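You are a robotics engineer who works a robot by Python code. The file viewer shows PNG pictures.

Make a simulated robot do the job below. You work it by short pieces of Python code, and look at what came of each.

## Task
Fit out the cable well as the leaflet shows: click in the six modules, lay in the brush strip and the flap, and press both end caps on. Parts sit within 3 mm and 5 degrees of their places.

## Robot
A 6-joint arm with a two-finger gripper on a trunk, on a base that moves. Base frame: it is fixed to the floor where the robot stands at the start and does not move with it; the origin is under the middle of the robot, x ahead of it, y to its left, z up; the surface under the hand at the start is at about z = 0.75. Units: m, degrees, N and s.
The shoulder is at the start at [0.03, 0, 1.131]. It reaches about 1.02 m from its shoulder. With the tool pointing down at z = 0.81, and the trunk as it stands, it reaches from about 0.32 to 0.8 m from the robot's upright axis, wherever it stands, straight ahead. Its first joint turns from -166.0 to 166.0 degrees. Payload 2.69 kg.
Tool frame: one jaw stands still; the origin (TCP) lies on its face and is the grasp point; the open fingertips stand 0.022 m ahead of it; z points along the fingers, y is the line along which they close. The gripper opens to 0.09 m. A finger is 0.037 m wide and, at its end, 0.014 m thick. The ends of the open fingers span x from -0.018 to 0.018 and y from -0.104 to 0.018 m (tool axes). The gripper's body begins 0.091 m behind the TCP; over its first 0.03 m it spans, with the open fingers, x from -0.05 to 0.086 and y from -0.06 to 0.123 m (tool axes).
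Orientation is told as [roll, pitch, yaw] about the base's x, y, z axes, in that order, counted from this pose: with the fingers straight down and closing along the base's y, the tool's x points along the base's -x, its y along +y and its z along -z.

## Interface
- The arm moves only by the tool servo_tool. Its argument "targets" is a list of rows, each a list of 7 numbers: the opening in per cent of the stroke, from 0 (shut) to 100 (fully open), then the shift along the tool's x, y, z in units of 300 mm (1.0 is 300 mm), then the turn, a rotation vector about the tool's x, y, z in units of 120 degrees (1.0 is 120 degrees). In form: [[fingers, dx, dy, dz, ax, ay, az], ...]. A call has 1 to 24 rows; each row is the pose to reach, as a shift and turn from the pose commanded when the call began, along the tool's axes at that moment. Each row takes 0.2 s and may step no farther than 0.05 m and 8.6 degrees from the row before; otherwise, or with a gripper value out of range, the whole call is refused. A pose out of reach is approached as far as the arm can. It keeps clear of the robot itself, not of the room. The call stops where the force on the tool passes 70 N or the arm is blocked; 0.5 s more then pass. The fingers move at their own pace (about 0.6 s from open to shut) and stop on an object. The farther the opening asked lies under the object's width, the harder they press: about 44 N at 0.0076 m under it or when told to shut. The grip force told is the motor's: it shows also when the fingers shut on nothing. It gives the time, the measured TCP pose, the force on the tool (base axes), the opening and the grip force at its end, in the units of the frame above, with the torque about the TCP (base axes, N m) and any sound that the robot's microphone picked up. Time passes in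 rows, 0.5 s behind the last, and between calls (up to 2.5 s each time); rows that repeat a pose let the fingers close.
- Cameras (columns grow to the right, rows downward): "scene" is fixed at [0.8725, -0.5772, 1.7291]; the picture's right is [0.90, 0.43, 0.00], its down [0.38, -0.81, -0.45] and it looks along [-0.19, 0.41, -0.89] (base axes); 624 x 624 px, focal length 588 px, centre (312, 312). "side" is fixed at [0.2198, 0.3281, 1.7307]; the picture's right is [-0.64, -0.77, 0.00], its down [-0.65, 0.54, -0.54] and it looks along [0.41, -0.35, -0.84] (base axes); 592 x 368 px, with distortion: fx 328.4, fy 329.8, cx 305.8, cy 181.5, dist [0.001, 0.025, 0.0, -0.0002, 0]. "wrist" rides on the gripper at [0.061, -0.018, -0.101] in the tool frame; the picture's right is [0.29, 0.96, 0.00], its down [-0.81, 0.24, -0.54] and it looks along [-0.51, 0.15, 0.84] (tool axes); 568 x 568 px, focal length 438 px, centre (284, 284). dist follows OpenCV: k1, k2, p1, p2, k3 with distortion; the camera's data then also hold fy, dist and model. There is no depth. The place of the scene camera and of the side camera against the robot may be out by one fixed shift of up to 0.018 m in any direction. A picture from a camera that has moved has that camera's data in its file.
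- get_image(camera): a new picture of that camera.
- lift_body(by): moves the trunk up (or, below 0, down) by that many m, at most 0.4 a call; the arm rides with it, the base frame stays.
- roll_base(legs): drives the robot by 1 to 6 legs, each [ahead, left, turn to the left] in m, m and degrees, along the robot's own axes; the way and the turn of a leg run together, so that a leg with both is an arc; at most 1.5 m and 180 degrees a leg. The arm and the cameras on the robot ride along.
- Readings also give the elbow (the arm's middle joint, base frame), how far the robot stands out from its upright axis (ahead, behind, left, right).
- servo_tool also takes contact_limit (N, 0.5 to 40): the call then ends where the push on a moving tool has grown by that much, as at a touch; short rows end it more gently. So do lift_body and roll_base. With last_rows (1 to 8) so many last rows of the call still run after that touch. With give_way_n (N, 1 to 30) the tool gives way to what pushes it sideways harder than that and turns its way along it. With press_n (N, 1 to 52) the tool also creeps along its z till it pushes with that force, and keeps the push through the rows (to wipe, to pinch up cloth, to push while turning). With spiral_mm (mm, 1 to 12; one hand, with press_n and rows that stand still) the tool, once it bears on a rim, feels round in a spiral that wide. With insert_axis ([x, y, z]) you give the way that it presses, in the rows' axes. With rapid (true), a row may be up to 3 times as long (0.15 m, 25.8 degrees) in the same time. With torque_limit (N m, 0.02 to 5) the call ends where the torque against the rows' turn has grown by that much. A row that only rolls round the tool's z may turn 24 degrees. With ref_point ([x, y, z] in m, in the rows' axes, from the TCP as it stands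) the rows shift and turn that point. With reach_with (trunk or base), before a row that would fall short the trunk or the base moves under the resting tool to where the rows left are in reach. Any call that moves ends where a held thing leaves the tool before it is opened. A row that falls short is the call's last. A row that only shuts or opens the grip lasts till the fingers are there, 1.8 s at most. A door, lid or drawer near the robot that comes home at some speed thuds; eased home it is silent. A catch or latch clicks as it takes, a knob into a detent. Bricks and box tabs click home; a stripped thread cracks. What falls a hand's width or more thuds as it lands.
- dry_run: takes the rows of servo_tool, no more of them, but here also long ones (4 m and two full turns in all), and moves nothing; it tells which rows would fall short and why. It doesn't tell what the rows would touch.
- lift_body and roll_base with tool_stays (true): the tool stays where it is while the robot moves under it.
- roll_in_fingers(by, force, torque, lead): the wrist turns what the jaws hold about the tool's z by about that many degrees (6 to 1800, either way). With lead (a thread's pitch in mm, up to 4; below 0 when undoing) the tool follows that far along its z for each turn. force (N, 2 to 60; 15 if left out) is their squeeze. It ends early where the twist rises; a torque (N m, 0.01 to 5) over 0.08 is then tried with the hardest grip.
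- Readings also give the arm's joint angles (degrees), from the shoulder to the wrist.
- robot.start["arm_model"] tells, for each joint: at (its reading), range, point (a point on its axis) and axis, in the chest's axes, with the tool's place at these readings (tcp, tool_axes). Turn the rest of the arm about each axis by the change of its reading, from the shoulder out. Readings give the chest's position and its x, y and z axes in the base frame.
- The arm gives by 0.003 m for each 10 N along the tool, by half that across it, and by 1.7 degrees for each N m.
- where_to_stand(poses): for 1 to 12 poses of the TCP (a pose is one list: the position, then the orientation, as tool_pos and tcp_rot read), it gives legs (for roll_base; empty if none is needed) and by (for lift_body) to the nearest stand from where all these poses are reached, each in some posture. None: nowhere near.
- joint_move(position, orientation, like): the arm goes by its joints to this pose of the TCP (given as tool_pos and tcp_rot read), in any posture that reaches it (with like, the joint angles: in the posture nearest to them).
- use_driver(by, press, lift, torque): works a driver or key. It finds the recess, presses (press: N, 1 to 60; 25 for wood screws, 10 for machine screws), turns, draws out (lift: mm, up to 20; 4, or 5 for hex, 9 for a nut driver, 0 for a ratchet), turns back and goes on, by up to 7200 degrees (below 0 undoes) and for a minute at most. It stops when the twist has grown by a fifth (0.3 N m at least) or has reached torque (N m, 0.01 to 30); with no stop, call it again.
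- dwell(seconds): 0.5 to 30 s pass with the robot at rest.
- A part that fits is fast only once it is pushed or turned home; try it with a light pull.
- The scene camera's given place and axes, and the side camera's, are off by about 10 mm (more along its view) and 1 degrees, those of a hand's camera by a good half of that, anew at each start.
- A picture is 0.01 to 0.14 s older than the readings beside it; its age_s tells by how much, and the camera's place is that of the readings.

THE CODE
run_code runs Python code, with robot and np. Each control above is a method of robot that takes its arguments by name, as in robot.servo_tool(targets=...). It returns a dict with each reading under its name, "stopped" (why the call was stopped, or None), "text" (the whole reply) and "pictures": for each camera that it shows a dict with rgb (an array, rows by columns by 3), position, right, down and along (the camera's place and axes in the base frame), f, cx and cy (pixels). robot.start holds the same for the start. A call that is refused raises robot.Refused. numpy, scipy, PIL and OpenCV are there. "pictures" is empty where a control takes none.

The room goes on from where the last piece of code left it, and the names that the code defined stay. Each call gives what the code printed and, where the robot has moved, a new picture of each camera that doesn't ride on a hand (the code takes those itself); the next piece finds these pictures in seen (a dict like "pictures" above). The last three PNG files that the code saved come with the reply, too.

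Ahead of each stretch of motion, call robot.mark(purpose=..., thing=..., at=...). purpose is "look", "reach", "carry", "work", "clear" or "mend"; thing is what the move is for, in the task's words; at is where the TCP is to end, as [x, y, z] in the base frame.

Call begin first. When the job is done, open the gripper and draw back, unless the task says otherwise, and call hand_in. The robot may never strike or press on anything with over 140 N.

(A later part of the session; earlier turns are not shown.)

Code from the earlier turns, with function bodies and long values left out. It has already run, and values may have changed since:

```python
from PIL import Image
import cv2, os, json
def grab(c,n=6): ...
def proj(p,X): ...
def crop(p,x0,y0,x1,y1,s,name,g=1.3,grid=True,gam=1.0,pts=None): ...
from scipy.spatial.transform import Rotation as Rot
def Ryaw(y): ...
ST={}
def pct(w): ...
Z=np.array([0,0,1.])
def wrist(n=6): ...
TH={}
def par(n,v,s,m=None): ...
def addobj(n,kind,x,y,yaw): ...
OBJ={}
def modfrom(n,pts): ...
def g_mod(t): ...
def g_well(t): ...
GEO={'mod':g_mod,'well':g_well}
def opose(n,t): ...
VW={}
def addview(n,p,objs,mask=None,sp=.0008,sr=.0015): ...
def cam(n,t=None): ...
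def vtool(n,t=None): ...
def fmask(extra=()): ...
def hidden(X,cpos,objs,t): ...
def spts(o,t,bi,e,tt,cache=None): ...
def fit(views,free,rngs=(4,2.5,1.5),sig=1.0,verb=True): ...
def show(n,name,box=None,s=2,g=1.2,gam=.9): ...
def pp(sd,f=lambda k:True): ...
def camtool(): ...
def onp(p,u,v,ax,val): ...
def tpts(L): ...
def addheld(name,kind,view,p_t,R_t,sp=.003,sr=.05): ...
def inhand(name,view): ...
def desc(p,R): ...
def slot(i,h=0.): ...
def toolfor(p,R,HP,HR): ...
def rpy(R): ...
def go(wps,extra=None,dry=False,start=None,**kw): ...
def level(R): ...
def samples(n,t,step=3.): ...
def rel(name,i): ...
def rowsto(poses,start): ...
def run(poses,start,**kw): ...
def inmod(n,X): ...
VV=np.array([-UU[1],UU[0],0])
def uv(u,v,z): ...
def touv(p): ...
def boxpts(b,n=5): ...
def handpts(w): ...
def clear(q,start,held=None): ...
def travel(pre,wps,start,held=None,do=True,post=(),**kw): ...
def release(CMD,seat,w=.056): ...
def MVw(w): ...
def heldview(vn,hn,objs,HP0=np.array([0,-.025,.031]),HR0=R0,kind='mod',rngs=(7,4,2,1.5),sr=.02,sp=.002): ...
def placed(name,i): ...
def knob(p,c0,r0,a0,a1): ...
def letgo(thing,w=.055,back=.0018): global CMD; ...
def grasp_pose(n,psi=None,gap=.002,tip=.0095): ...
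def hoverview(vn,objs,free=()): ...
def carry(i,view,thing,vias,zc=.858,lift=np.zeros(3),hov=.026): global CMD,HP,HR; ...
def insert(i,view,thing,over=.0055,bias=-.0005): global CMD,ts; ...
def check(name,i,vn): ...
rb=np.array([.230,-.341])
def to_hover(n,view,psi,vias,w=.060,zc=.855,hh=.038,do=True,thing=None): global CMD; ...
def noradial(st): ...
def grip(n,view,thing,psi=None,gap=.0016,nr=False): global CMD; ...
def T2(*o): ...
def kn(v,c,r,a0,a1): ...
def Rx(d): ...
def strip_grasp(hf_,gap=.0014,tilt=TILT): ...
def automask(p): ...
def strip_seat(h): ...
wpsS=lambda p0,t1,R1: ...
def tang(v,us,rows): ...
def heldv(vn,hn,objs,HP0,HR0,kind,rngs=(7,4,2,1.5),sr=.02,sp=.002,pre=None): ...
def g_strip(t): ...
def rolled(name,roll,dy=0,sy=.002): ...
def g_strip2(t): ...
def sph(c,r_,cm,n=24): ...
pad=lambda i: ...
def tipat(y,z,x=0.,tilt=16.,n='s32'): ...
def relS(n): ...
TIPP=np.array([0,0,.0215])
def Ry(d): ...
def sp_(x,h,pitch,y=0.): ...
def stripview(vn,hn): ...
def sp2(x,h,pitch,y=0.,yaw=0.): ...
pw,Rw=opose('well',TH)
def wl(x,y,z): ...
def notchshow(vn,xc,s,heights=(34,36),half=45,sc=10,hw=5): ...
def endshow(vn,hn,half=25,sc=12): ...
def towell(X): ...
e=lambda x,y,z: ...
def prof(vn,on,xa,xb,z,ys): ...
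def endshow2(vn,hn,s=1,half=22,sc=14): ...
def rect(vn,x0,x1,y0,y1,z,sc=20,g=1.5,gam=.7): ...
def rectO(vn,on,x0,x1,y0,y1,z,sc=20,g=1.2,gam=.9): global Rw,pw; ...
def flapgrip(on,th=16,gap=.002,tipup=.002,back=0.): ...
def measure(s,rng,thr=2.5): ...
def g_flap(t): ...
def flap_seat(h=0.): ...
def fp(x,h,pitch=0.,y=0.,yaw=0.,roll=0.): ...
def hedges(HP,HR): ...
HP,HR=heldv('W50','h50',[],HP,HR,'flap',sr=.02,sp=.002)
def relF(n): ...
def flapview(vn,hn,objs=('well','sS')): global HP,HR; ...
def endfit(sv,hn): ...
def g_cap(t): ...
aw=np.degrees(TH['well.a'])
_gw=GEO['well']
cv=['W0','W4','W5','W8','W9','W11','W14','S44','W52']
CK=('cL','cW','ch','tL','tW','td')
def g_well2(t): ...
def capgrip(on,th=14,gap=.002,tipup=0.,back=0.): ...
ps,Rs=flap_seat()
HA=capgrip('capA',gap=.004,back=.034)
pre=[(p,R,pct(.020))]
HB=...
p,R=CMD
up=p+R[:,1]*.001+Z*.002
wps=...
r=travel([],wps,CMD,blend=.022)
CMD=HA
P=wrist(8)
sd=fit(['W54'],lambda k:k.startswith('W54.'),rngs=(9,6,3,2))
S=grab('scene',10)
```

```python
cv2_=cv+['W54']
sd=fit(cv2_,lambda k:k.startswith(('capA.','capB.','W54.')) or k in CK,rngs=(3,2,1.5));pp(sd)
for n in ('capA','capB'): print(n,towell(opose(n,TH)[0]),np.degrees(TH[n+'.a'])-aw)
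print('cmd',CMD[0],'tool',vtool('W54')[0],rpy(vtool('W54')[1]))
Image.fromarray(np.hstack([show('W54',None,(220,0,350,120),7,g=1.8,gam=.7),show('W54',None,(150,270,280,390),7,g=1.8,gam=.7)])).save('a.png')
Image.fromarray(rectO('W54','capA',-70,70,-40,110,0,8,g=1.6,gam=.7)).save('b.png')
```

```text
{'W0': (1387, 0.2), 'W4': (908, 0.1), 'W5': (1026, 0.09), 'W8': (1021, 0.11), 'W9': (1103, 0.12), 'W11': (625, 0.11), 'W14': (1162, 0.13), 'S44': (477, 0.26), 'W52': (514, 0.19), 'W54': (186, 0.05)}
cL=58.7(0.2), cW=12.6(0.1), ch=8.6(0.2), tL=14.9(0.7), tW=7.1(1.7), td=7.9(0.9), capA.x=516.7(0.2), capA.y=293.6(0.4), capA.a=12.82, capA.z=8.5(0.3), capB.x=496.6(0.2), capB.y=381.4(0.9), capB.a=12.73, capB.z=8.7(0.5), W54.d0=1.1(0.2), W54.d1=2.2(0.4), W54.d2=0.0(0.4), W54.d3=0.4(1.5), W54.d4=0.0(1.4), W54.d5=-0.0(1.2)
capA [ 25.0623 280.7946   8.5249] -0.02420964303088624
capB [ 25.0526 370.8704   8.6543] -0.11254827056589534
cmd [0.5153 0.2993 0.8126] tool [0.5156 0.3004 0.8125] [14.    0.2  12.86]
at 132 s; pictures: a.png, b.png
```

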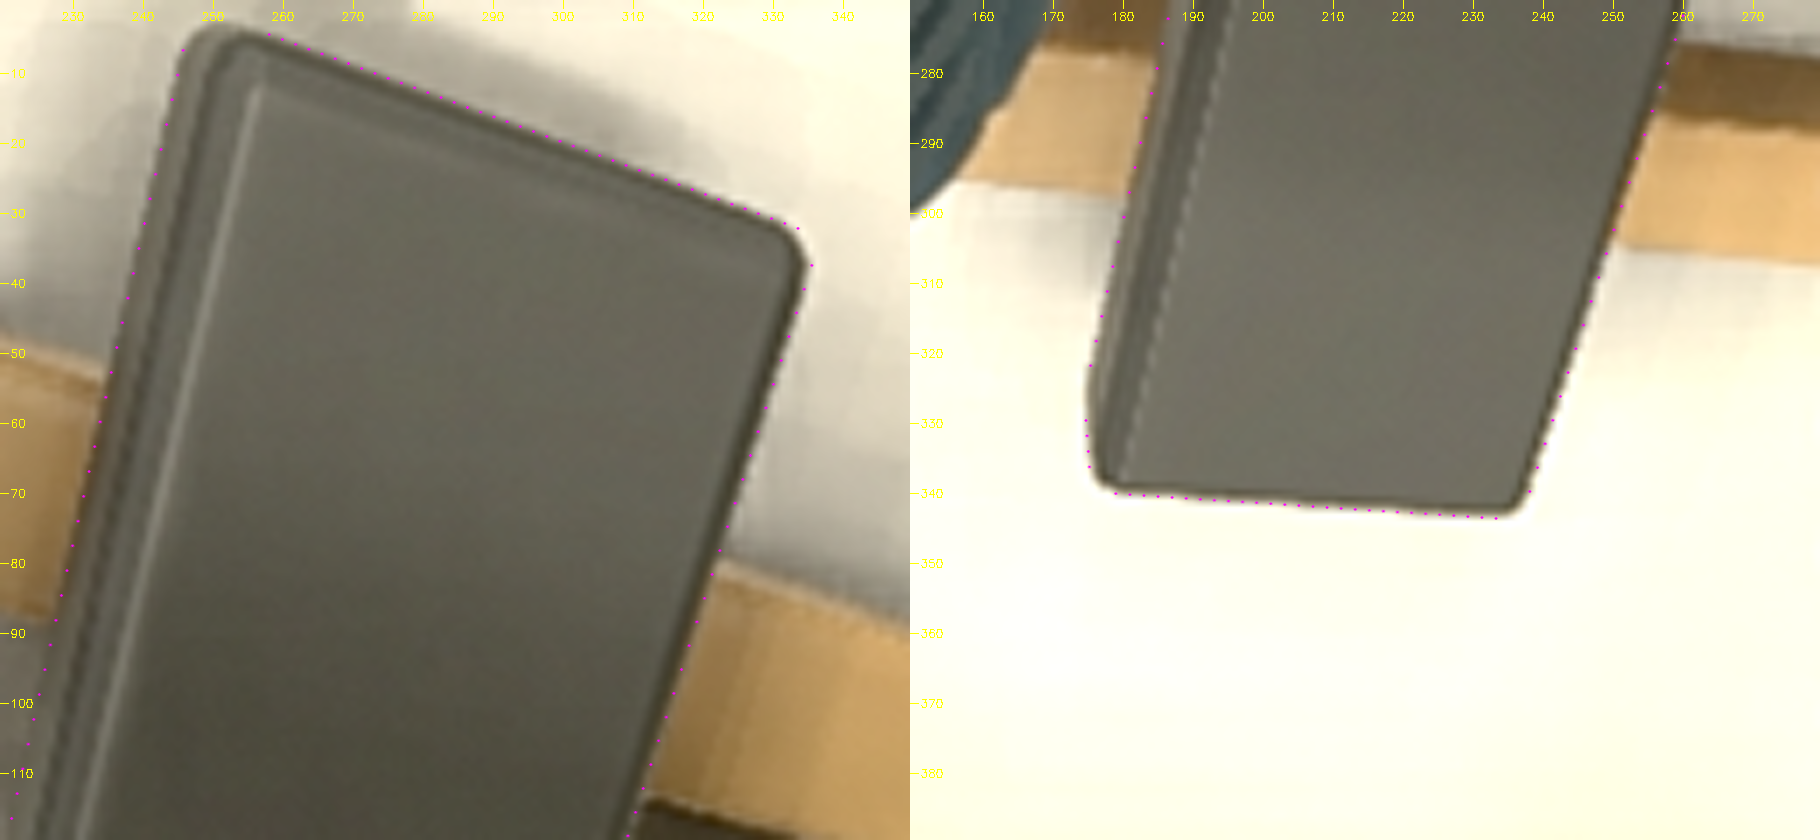

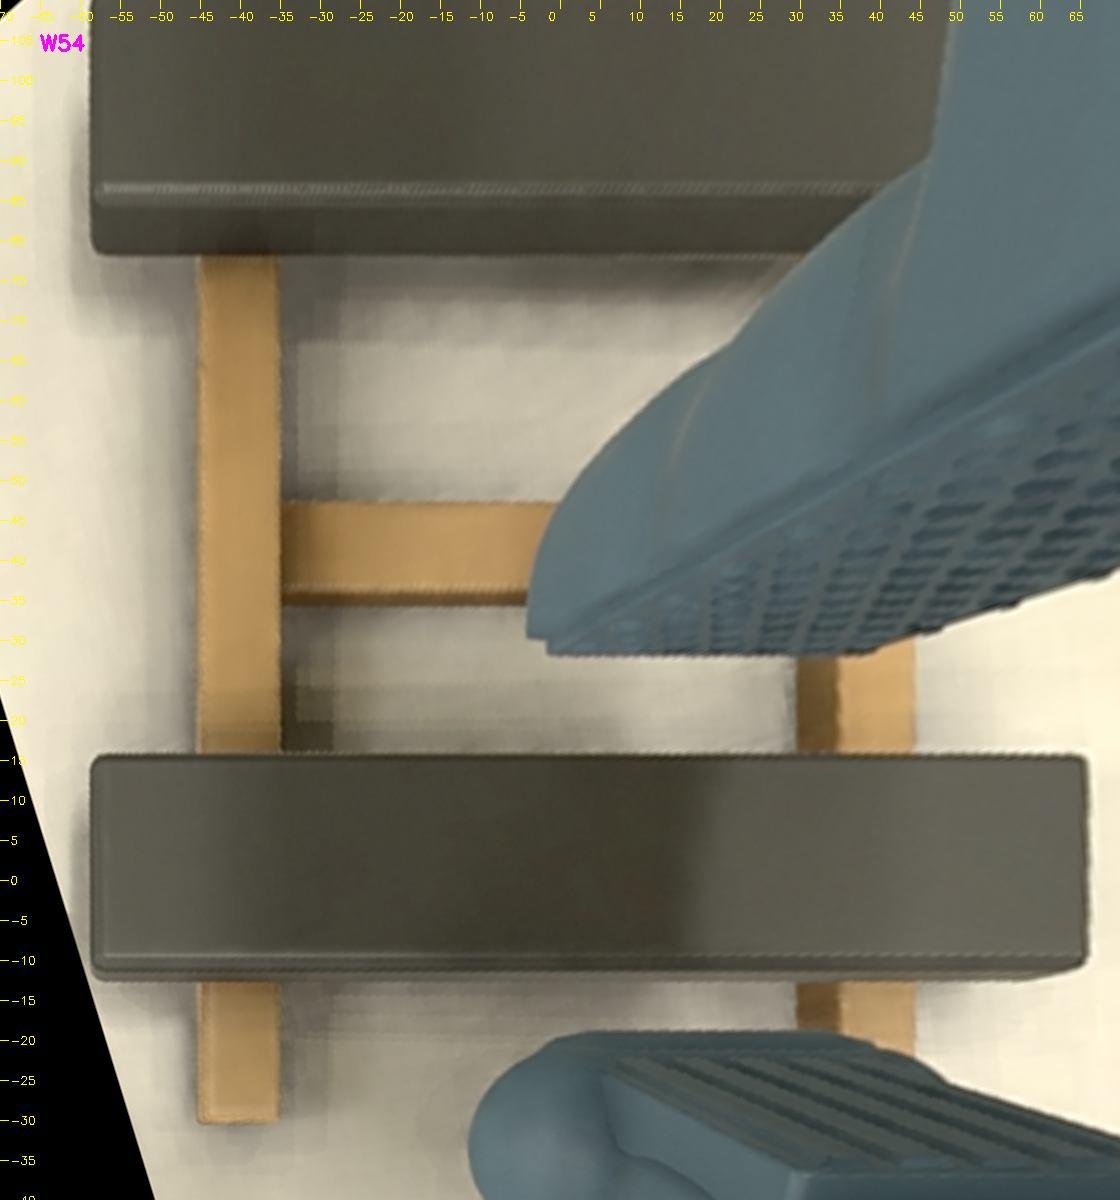

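```python
def capdown(vn0,on,vn):
    global CMD
    CMD=vtool(vn0);G=capgrip(on,gap=.0026,tipup=0.);g=ST['g']
    r=run([(G[0]-G[1][:,2]*d,G[1],g) for d in (.027,.018,.009,.003,0)],CMD,contact_limit=3);CMD=G
    P=wrist(8);addview(vn,P,[on],automask(P),sp=.001)
    sd=fit([vn],lambda k:k.startswith(vn+'.'),rngs=(8,5,2.5,1.5));pp(sd)
    tp,tR=vtool(vn);print('cmd',CMD[0],'tool',tp,rpy(tR));pc,Rc=opose(on,TH)
    print('tip in cap frame',Rc.T@(tp+tR@TIPP-pc)*1000,'top edge in tool',[np.round(tR.T@(pc+Rc@np.array([x,TH['cW'],TH['ch']])-tp)*1000,1) for x in (-.018,.018)])
    show(vn,'a.png')
capdown('W54','capA','W55')
```

```text
t 134.3 p [0.5133, 0.3054, 0.7805] rot [14.0, 0.0, 13.0] F [-0.4, -0.5, -0.5] T [0.02, -0.02, -0.02] w 0.034 0.1 | stop: None ["joints allow a turn about the tool's z of: [130.0, -210.0]"]
{'W55': (107, 0.08)}
W55.d0=0.4(0.0), W55.d1=1.4(0.1), W55.d2=-0.9(0.1), W55.d3=0.0(1.5), W55.d4=0.0(1.4), W55.d5=0.2(1.0)
cmd [0.514  0.3055 0.78  ] tool [0.5142 0.3054 0.7798] [14.    0.11 12.83]
tip in cap frame [ 0.1694 17.315  -0.2028] top edge in tool [array([18.2, -2.5, 11.9]), array([-17.8,  -2.5,  11.8])]
at 134 s; pictures: scene, side, a.png
```

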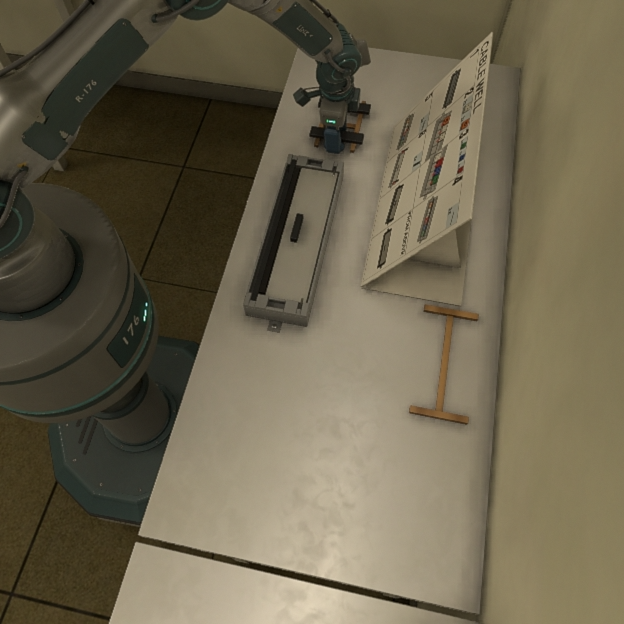

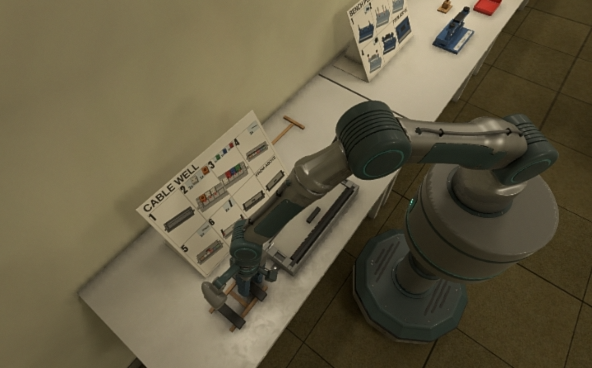

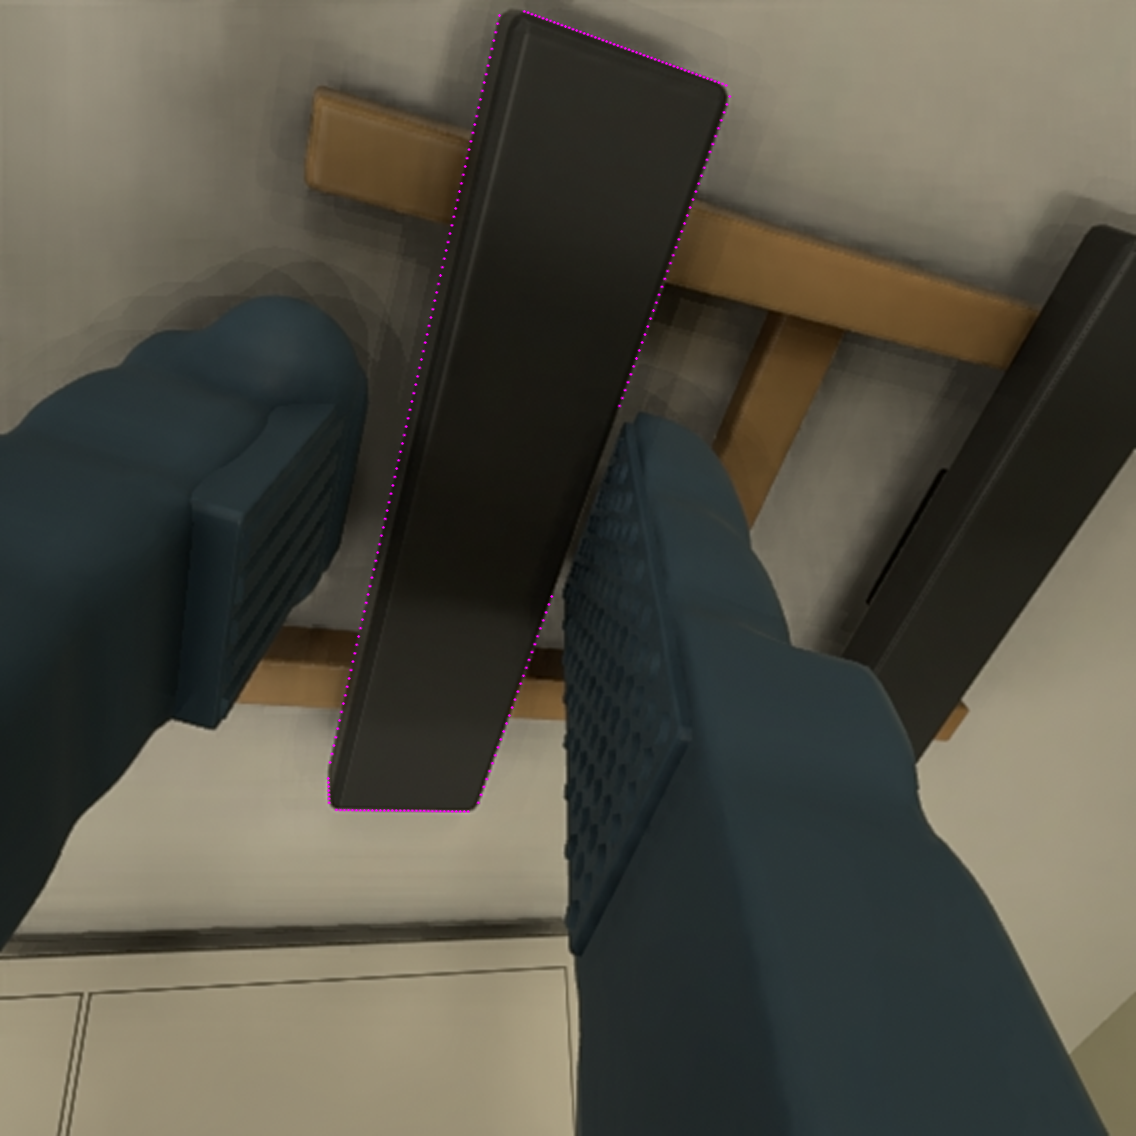

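```python
def cap_seat(s):
    p,R=opose('well',TH);return p+R@np.array([0,.168*s,TH['H']+.0004]),R
def cp(s,h,x=0.,y=0.,yaw=0.,pitch=0.,roll=0.):
    ps,Rs=cap_seat(s);return toolfor(ps+Rs@np.array([x,y,h]),Rs@Rot.from_euler('zyx',[yaw,pitch,roll],degrees=True).as_matrix(),HP,HR)
def capclose(vn0,on,vn,hn,s):
    global CMD,HP,HR
    tp,tR=vtool(vn0);CMD=(tp,tR);pc,Rc=opose(on,TH)
    gap=-(tR.T@(pc+Rc@np.array([0,TH['cW'],TH['ch']])-tp))[1]-.0005
    p2=tp-Rc[:,1]*gap/tR[:,1].dot(Rc[:,1]);g=pct(.0185)
    r=run([(p2,tR,pct(.029)),(p2,tR,g),(p2,tR,g)],CMD);CMD=(p2,tR)
    assert .022<r['grip_width']<.029
    HP=tR.T@(pc-p2);HR=tR.T@Rc
    robot.mark(purpose='carry',thing='end cap',at=cp(s,0)[0].tolist())
    r=run([(p2+Z*d,tR,g) for d in (.005,.018,.032)],CMD);CMD=(p2+Z*.032,tR)
    print('before',desc(HP,HR));HP,HR=heldv(vn,hn,[],HP,HR,'cap',sr=.03,sp=.002);show(vn,'a.png')
capclose('W55','capA','W56','h56',1)
```

```text
t 135.4 p [0.5138, 0.3021, 0.7809] rot [14.0, -0.1, 12.9] F [0.6, -0.2, -0.2] T [0.01, 0.0, -0.02] w 0.0252 38.9 | stop: None ['mean force: [-0.1, 0.1, 0.03]', "joints allow a turn about the tool's z of: [130.0, -210.0]"]
t 136.4 p [0.5128, 0.3024, 0.8136] rot [13.9, -0.1, 12.9] F [-0.1, 1.7, -0.4] T [0.01, 0.01, -0.01] w 0.0252 38.9 | stop: None ["joints allow a turn about the tool's z of: [130.0, -210.0]"]
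before (array([  0.17, -14.79,  17.61]), array([-14.  ,  -0.11,  -0.  ]))
{'W56': (103, 0.05)}
in hand (array([  1.05, -14.31,  17.1 ]), array([-14.14,   0.3 ,   0.02])) tool [0.5136 0.303  0.8111] [13.82  0.02 12.73]
W56.d0=0.1(0.7), W56.d1=-0.0(0.7), W56.d2=-0.1(0.7), W56.d3=0.0(1.5), W56.d4=-0.0(1.5), W56.d5=0.0(1.5), h56.x=514.7(0.7), h56.y=293.2(0.8), h56.z=40.4(0.8), h56.a=12.79, h56.rx=-5.6(27.9), h56.ry=5.5(5.5)
at 136 s; pictures: scene, side, a.png
```

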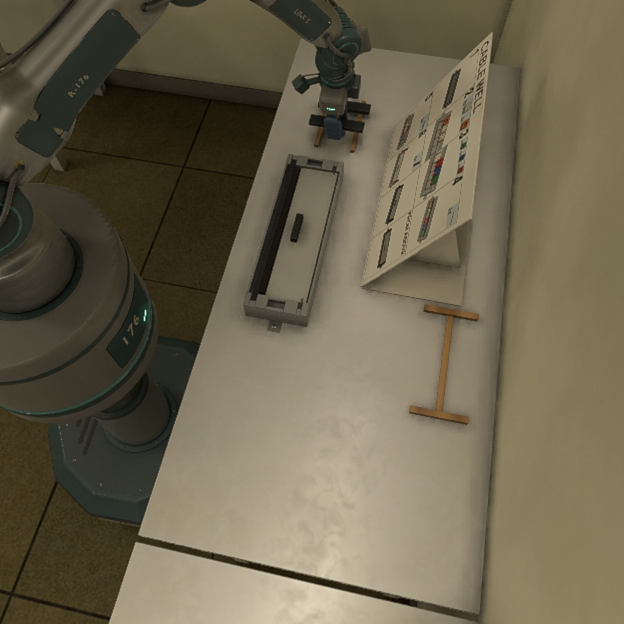

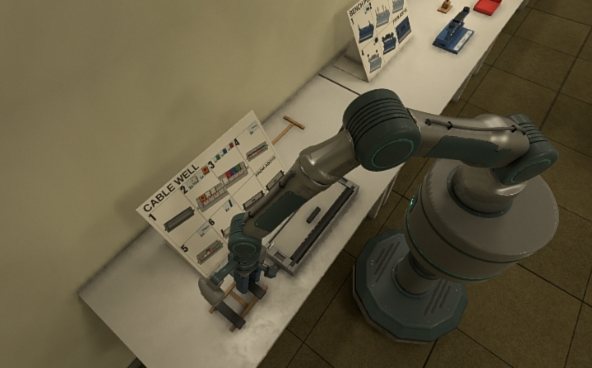

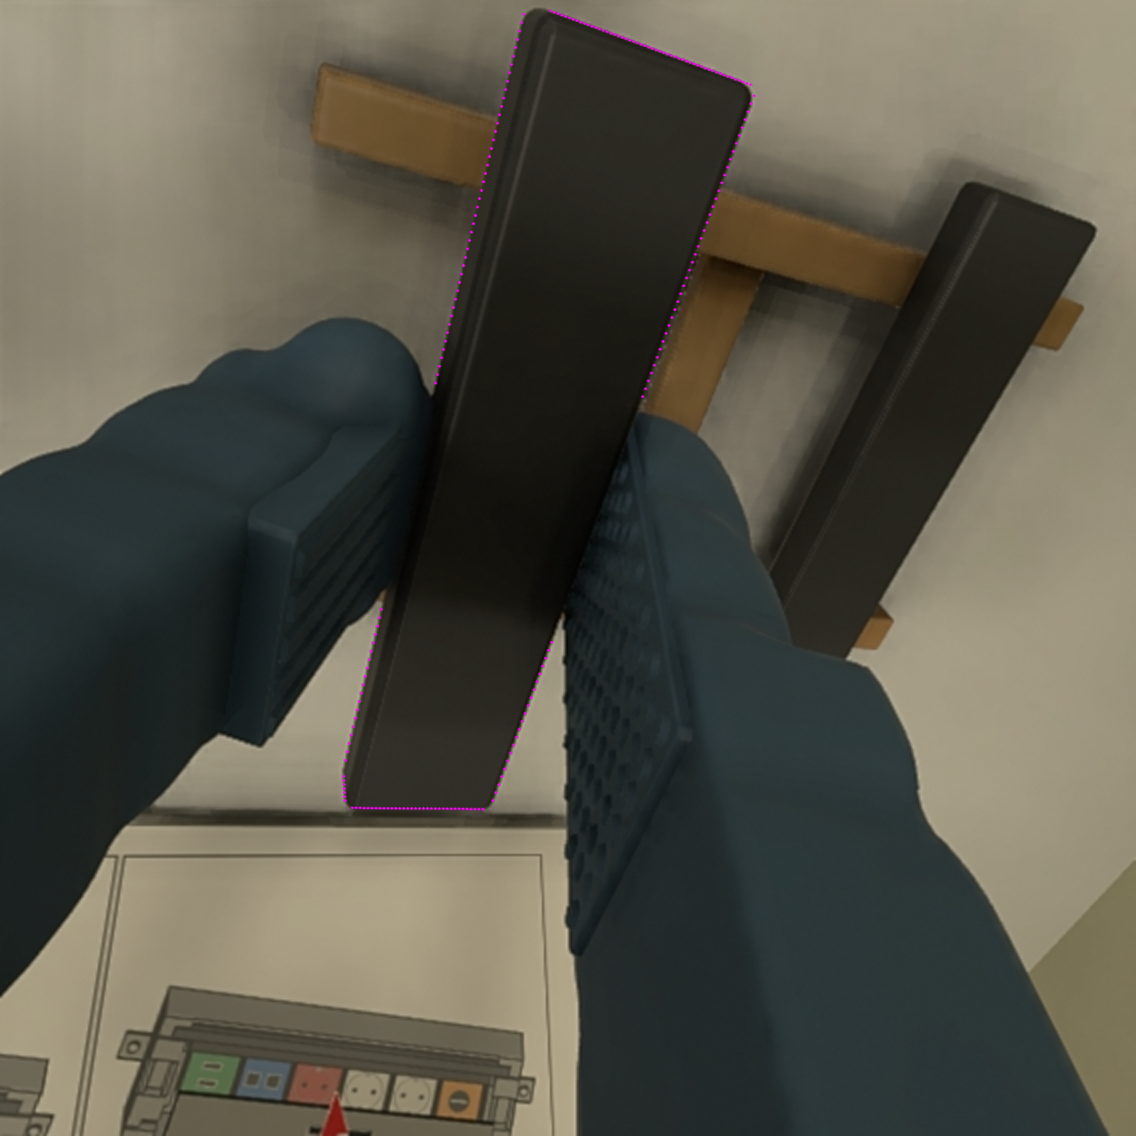

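```python
def relC(n,s):
    ps,Rs=cap_seat(s);p,R=opose(n,TH)
    print('cap offset',np.round(Rs.T@(p-ps)*1000,2),'tab bottom',np.round(Rs.T@(p+R@np.array([0,0,-.0075])-ps)*1000,2),'rot',np.round(np.degrees(Rot.from_matrix(Rs.T@R).as_rotvec()),2))
def capview(vn,hn,s,objs=('well','fS'),refit=True):
    global HP,HR
    p=wrist(8);addview(vn,p,[hn],automask(p),sp=.001);addheld(hn,'cap',vn,HP,HR,sr=.004,sp=.0006)
    if refit: fit([vn],lambda k:k.startswith(hn+'.'),rngs=(4,2,1.5))
    hp,hr=inhand(hn,vn);print('in hand',desc(hp,hr))
    VW[vn]['objs']=list(objs);VW[vn]['occ']=[hn,'sS']
    for rg in ((9,5),(3,2,1.5)):
        sd=fit([vn],lambda k:k.startswith(vn+'.'),rngs=rg);addheld(hn,'cap',vn,hp,hr,sr=.004,sp=.0006)
    pp(sd);HP,HR=hp,hr;relC(hn,s);VW[vn]['objs'].append(hn);VW[vn]['occ']=['sS']
    tp,tR=vtool(vn);ps,Rs=cap_seat(s);print('F,T well frame',Rs.T@np.array(ST['r']['wrist_force']),Rs.T@np.array(ST['r']['torque']),rpy(tR))
    S=grab('scene',10);addview('S'+vn[1:],S,['well',hn],None);q=proj(cam('S'+vn[1:]),ps)[0].astype(int)
    show('S'+vn[1:],'b.png',(q[0]-45,q[1]-30,q[0]+45,q[1]+30),14,g=1.5,gam=.7);show(vn,'a.png')
CMD=vtool('W56');Hv=cp(1,.014);p,R=CMD
wps=[(np.r_[(p+(Hv[0]-p)*.25)[:2],Hv[0][2]+.012],Hv[1],None),(Hv[0]+Z*.012,Hv[1],None),(Hv[0],Hv[1],None)]
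held=np.array([HP+HR@np.array([x,y,0]) for x in (-.06,.06) for y in (-.013,.013)])
r=travel([],wps,CMD,held=held,vs=.032,blend=.025);CMD=Hv
capview('W57','h57',1)
```

```text
rows 6 clear leaflet/wall [0.07  0.321]
t 138.0 p [0.5165, 0.1845, 0.8326] rot [14.3, -0.5, 12.9] F [-0.5, 0.9, 1.8] T [0.03, -0.04, 0.0] w 0.0252 39.0 | stop: None ["joints allow a turn about the tool's z of: [150.0, -190.0]"]
{'W57': (72, 0.04)}
in hand (array([  1.07, -14.3 ,  17.15]), array([-14.14,   0.31,   0.01]))
{'W57': (187, 0.44)}
{'W57': (160, 0.34)}
W57.d0=-0.2(0.1), W57.d1=-0.8(0.1), W57.d2=0.7(0.2), W57.d3=-0.7(1.5), W57.d4=0.7(1.4), W57.d5=1.5(1.0)
cap offset [ 0.94 -4.13 16.42] tab bottom [ 0.94 -4.11  8.92] rot [ 0.14 -0.    0.12]
F,T well frame [-0.2875  0.9886  1.8   ] [ 0.0204 -0.0457  0.    ] [14.28 -0.31 12.91]
at 138 s; pictures: scene, side, b.png, a.png
```

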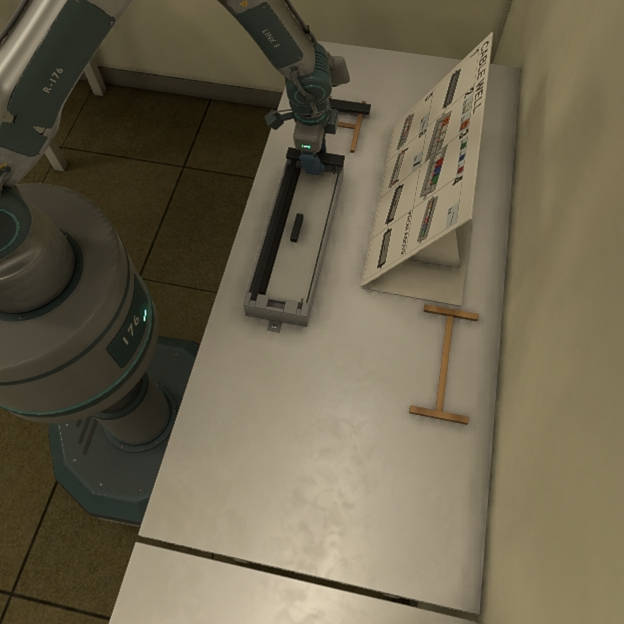

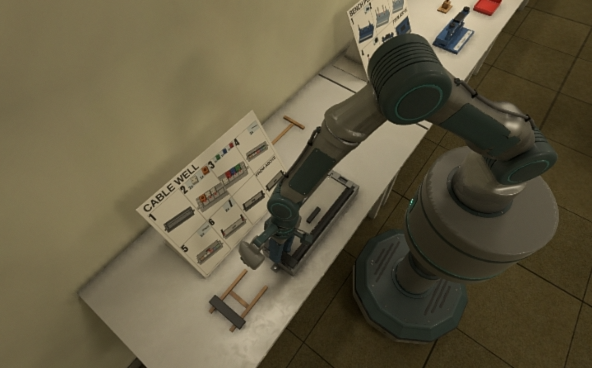

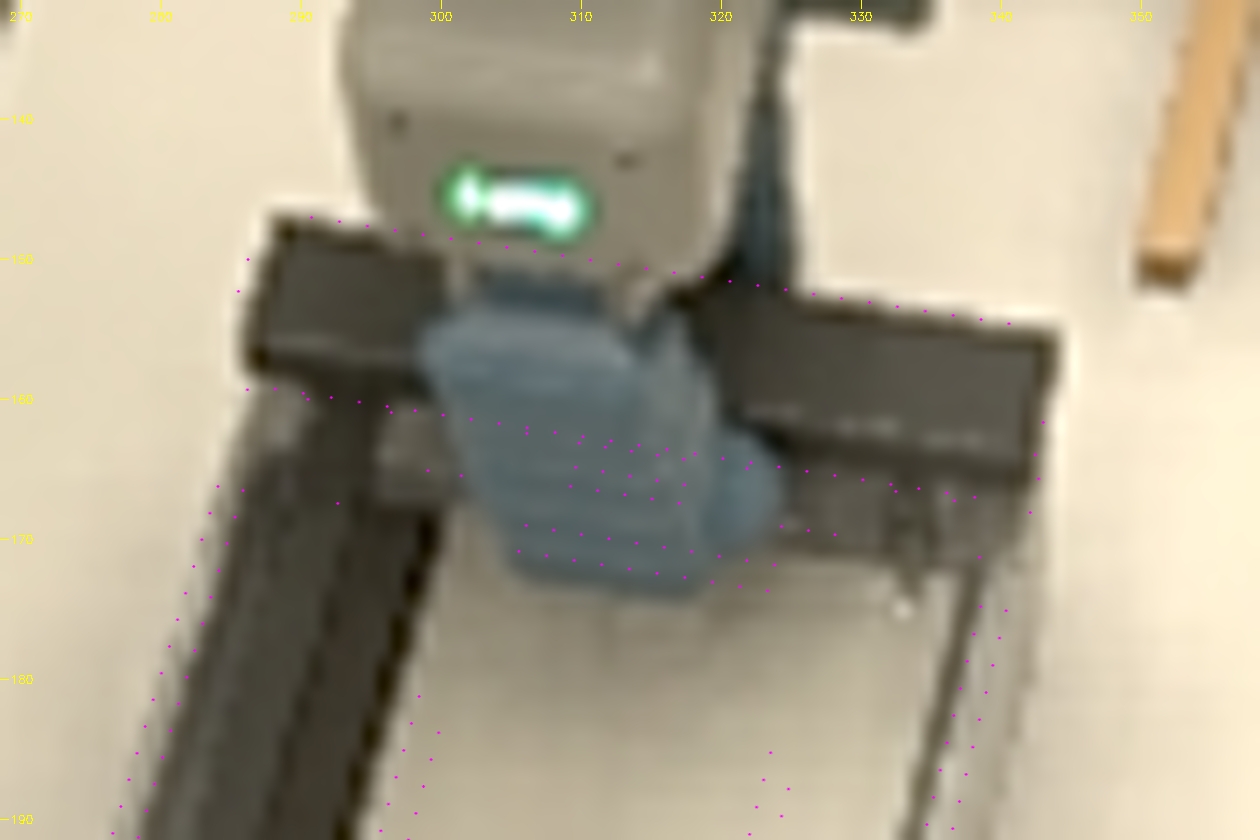

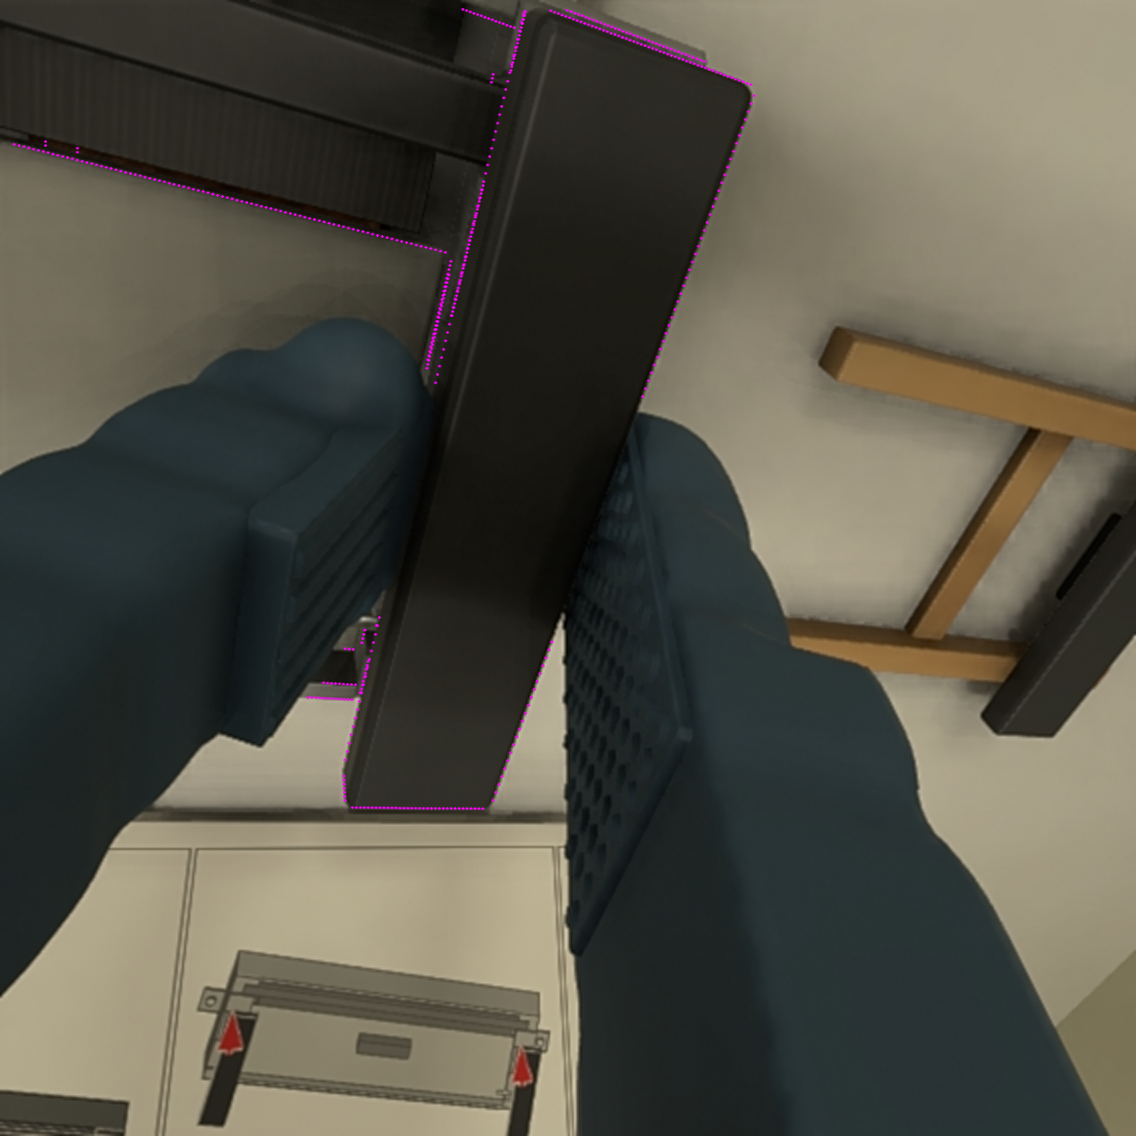

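```python
a=show('W57',None,(190,0,370,200),5,g=2.4,gam=.7);b=show('W57',None,(140,280,230,380),10,g=2.0,gam=.7)
Image.fromarray(np.hstack([a,b])).save('a.png')
Image.fromarray(crop(VW['W57']['p'],190,0,370,200,6,None,g=2.4,gam=.7)).save('b.png')
```

```text
at 138 s; pictures: a.png, b.png
```

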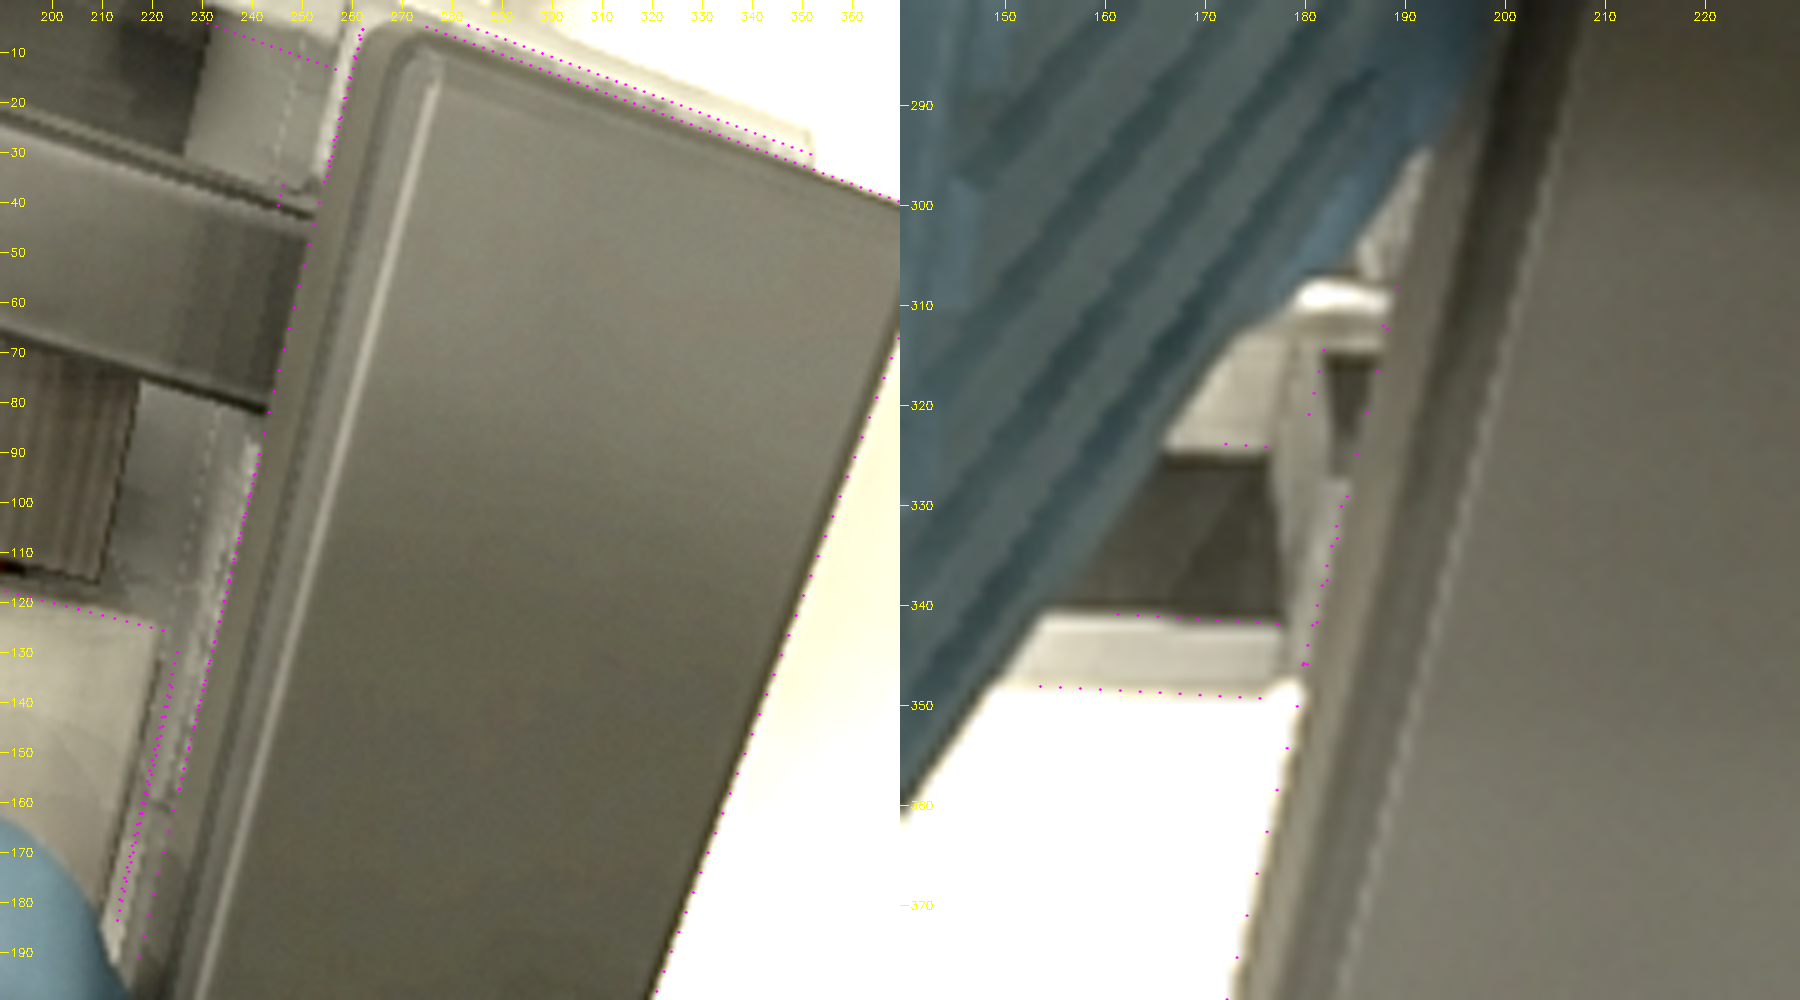

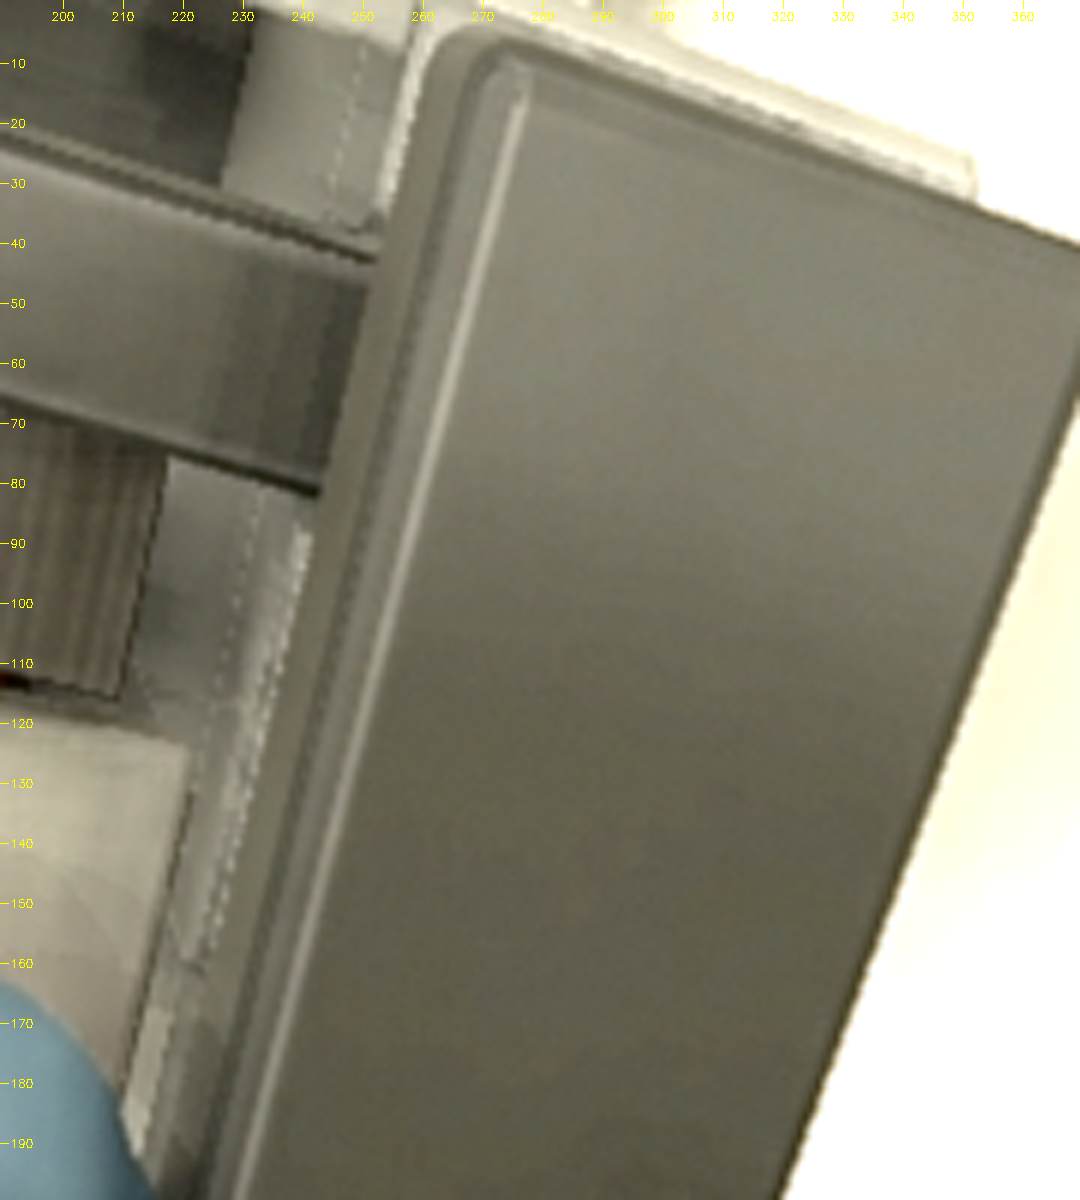

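```python
from scipy.spatial import ConvexHull
def objmask(vn,on,dil=7):
    p,R=opose(on,TH);b=GEO[OBJ[on]](TH)[0][0];X=np.array([[x,y,z] for x in b[0:2] for y in b[2:4] for z in b[4:6]])@R.T+p
    q=proj(cam(vn),X);m=np.zeros(VW[vn]['p']['rgb'].shape[:2],np.uint8);cv2.fillConvexPoly(m,np.round(q[ConvexHull(q).vertices]).astype(np.int32),1)
    return cv2.dilate(m,np.ones((dil,dil),np.uint8))
# strip and flap as they lie, from the pictures taken while the flap was laid
par('sw',.0047,.0002)
def g_strip(t): return [([-t['sL'],t['sL'],-t['sw'],t['sw'],0,t['sh']],'top'),([-t['bL'],t['bL'],-t['bw'],-t['sw']-.001,t['b0'],t['b1']],'top')]
GEO['lstrip']=g_strip;OBJ['sS']='lstrip'
ps,Rs=strip_seat(0);X=wl(-42.8,0,0);par('sS.x',X[0],.0003);par('sS.y',X[1],.0003);par('sS.z',.0361,.0003);par('sS.a',np.arctan2(Rs[1,0],Rs[0,0]),.001);par('sS.rx',0,.01);par('sS.ry',0,.001)
for k in ('x','y','z','a','rx','ry'): par('fS.'+k,TH['h53.'+k],.0003 if k in 'xyz' else .001)
par('fS.z',TH['lh'],.0003);par('fS.ry',0,.0005)
def capfit(vn,hn,s,init=None,objs=('well','fS','sS'),rgs=((3,2.5),(2,1.5))):
    VW[vn]['mask']=np.maximum(automask(VW[vn]['p']),objmask(vn,hn));hp,hr=inhand(hn,vn)
    if init is not None:
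        d=Rw@np.array(init)/1000
        for i in range(3): TH[f'{vn}.d{i}']+=d[i]
    VW[vn]['objs']=list(objs);VW[vn]['occ']=[]
    for rg in rgs: sd=fit([vn],lambda k:k.startswith(vn+'.'),rngs=rg)
    addheld(hn,'cap',vn,hp,hr,sr=.004,sp=.0006);pp(sd);relC(hn,s)
capfit('W57','h57',1,init=[.7,1.3,0])
a=show('W57',None,(130,0,370,200),4,g=2.4,gam=.7);b=show('W57',None,(140,280,230,360),10,g=2.0,gam=.7)
Image.fromarray(np.hstack([a,b])).save('a.png')
def scenecap(sv,hn,s):
    n='t'+sv;OBJ[n]='cap'
    for k in ('x','y','a'): par(f'{n}.{k}',TH[f'{hn}.{k}'],.003 if k!='a' else .005)
    for k in ('z','rx','ry'): par(f'{n}.{k}',TH[f'{hn}.{k}'],1e-5)
    q=proj(cam(sv),opose(n,TH)[0])[0].astype(int);m=np.zeros((624,624),np.uint8);m[:q[1]+25,q[0]-19:q[0]+14]=1
    VW[sv]['mask']=m;VW[sv]['objs']=[n];fit([sv],lambda k:k.startswith(n+'.'),rngs=(2,1.5));print('scene:',end='');relC(n,s)
    VW[sv]['objs']=[n,'well'];show(sv,'b.png',(q[0]-45,q[1]-30,q[0]+45,q[1]+30),14,g=1.5,gam=.7)
scenecap('S57','h57',1)
```

```text
{'W57': (330, 0.34)}
{'W57': (303, 0.31)}
W57.d0=0.6(0.1), W57.d1=0.5(0.1), W57.d2=-0.7(0.2), W57.d3=0.3(1.5), W57.d4=-0.1(1.4), W57.d5=0.5(0.9)
cap offset [ 2.02 -3.01 15.  ] tab bottom [ 2.03 -2.99  7.5 ] rot [ 0.18 -0.06  0.06]
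{'S57': (8, 0.05)}
scene:cap offset [ 2.03 -2.88 15.  ] tab bottom [ 2.03 -2.86  7.5 ] rot [ 0.18 -0.06  0.06]
at 138 s; pictures: a.png, b.png
```

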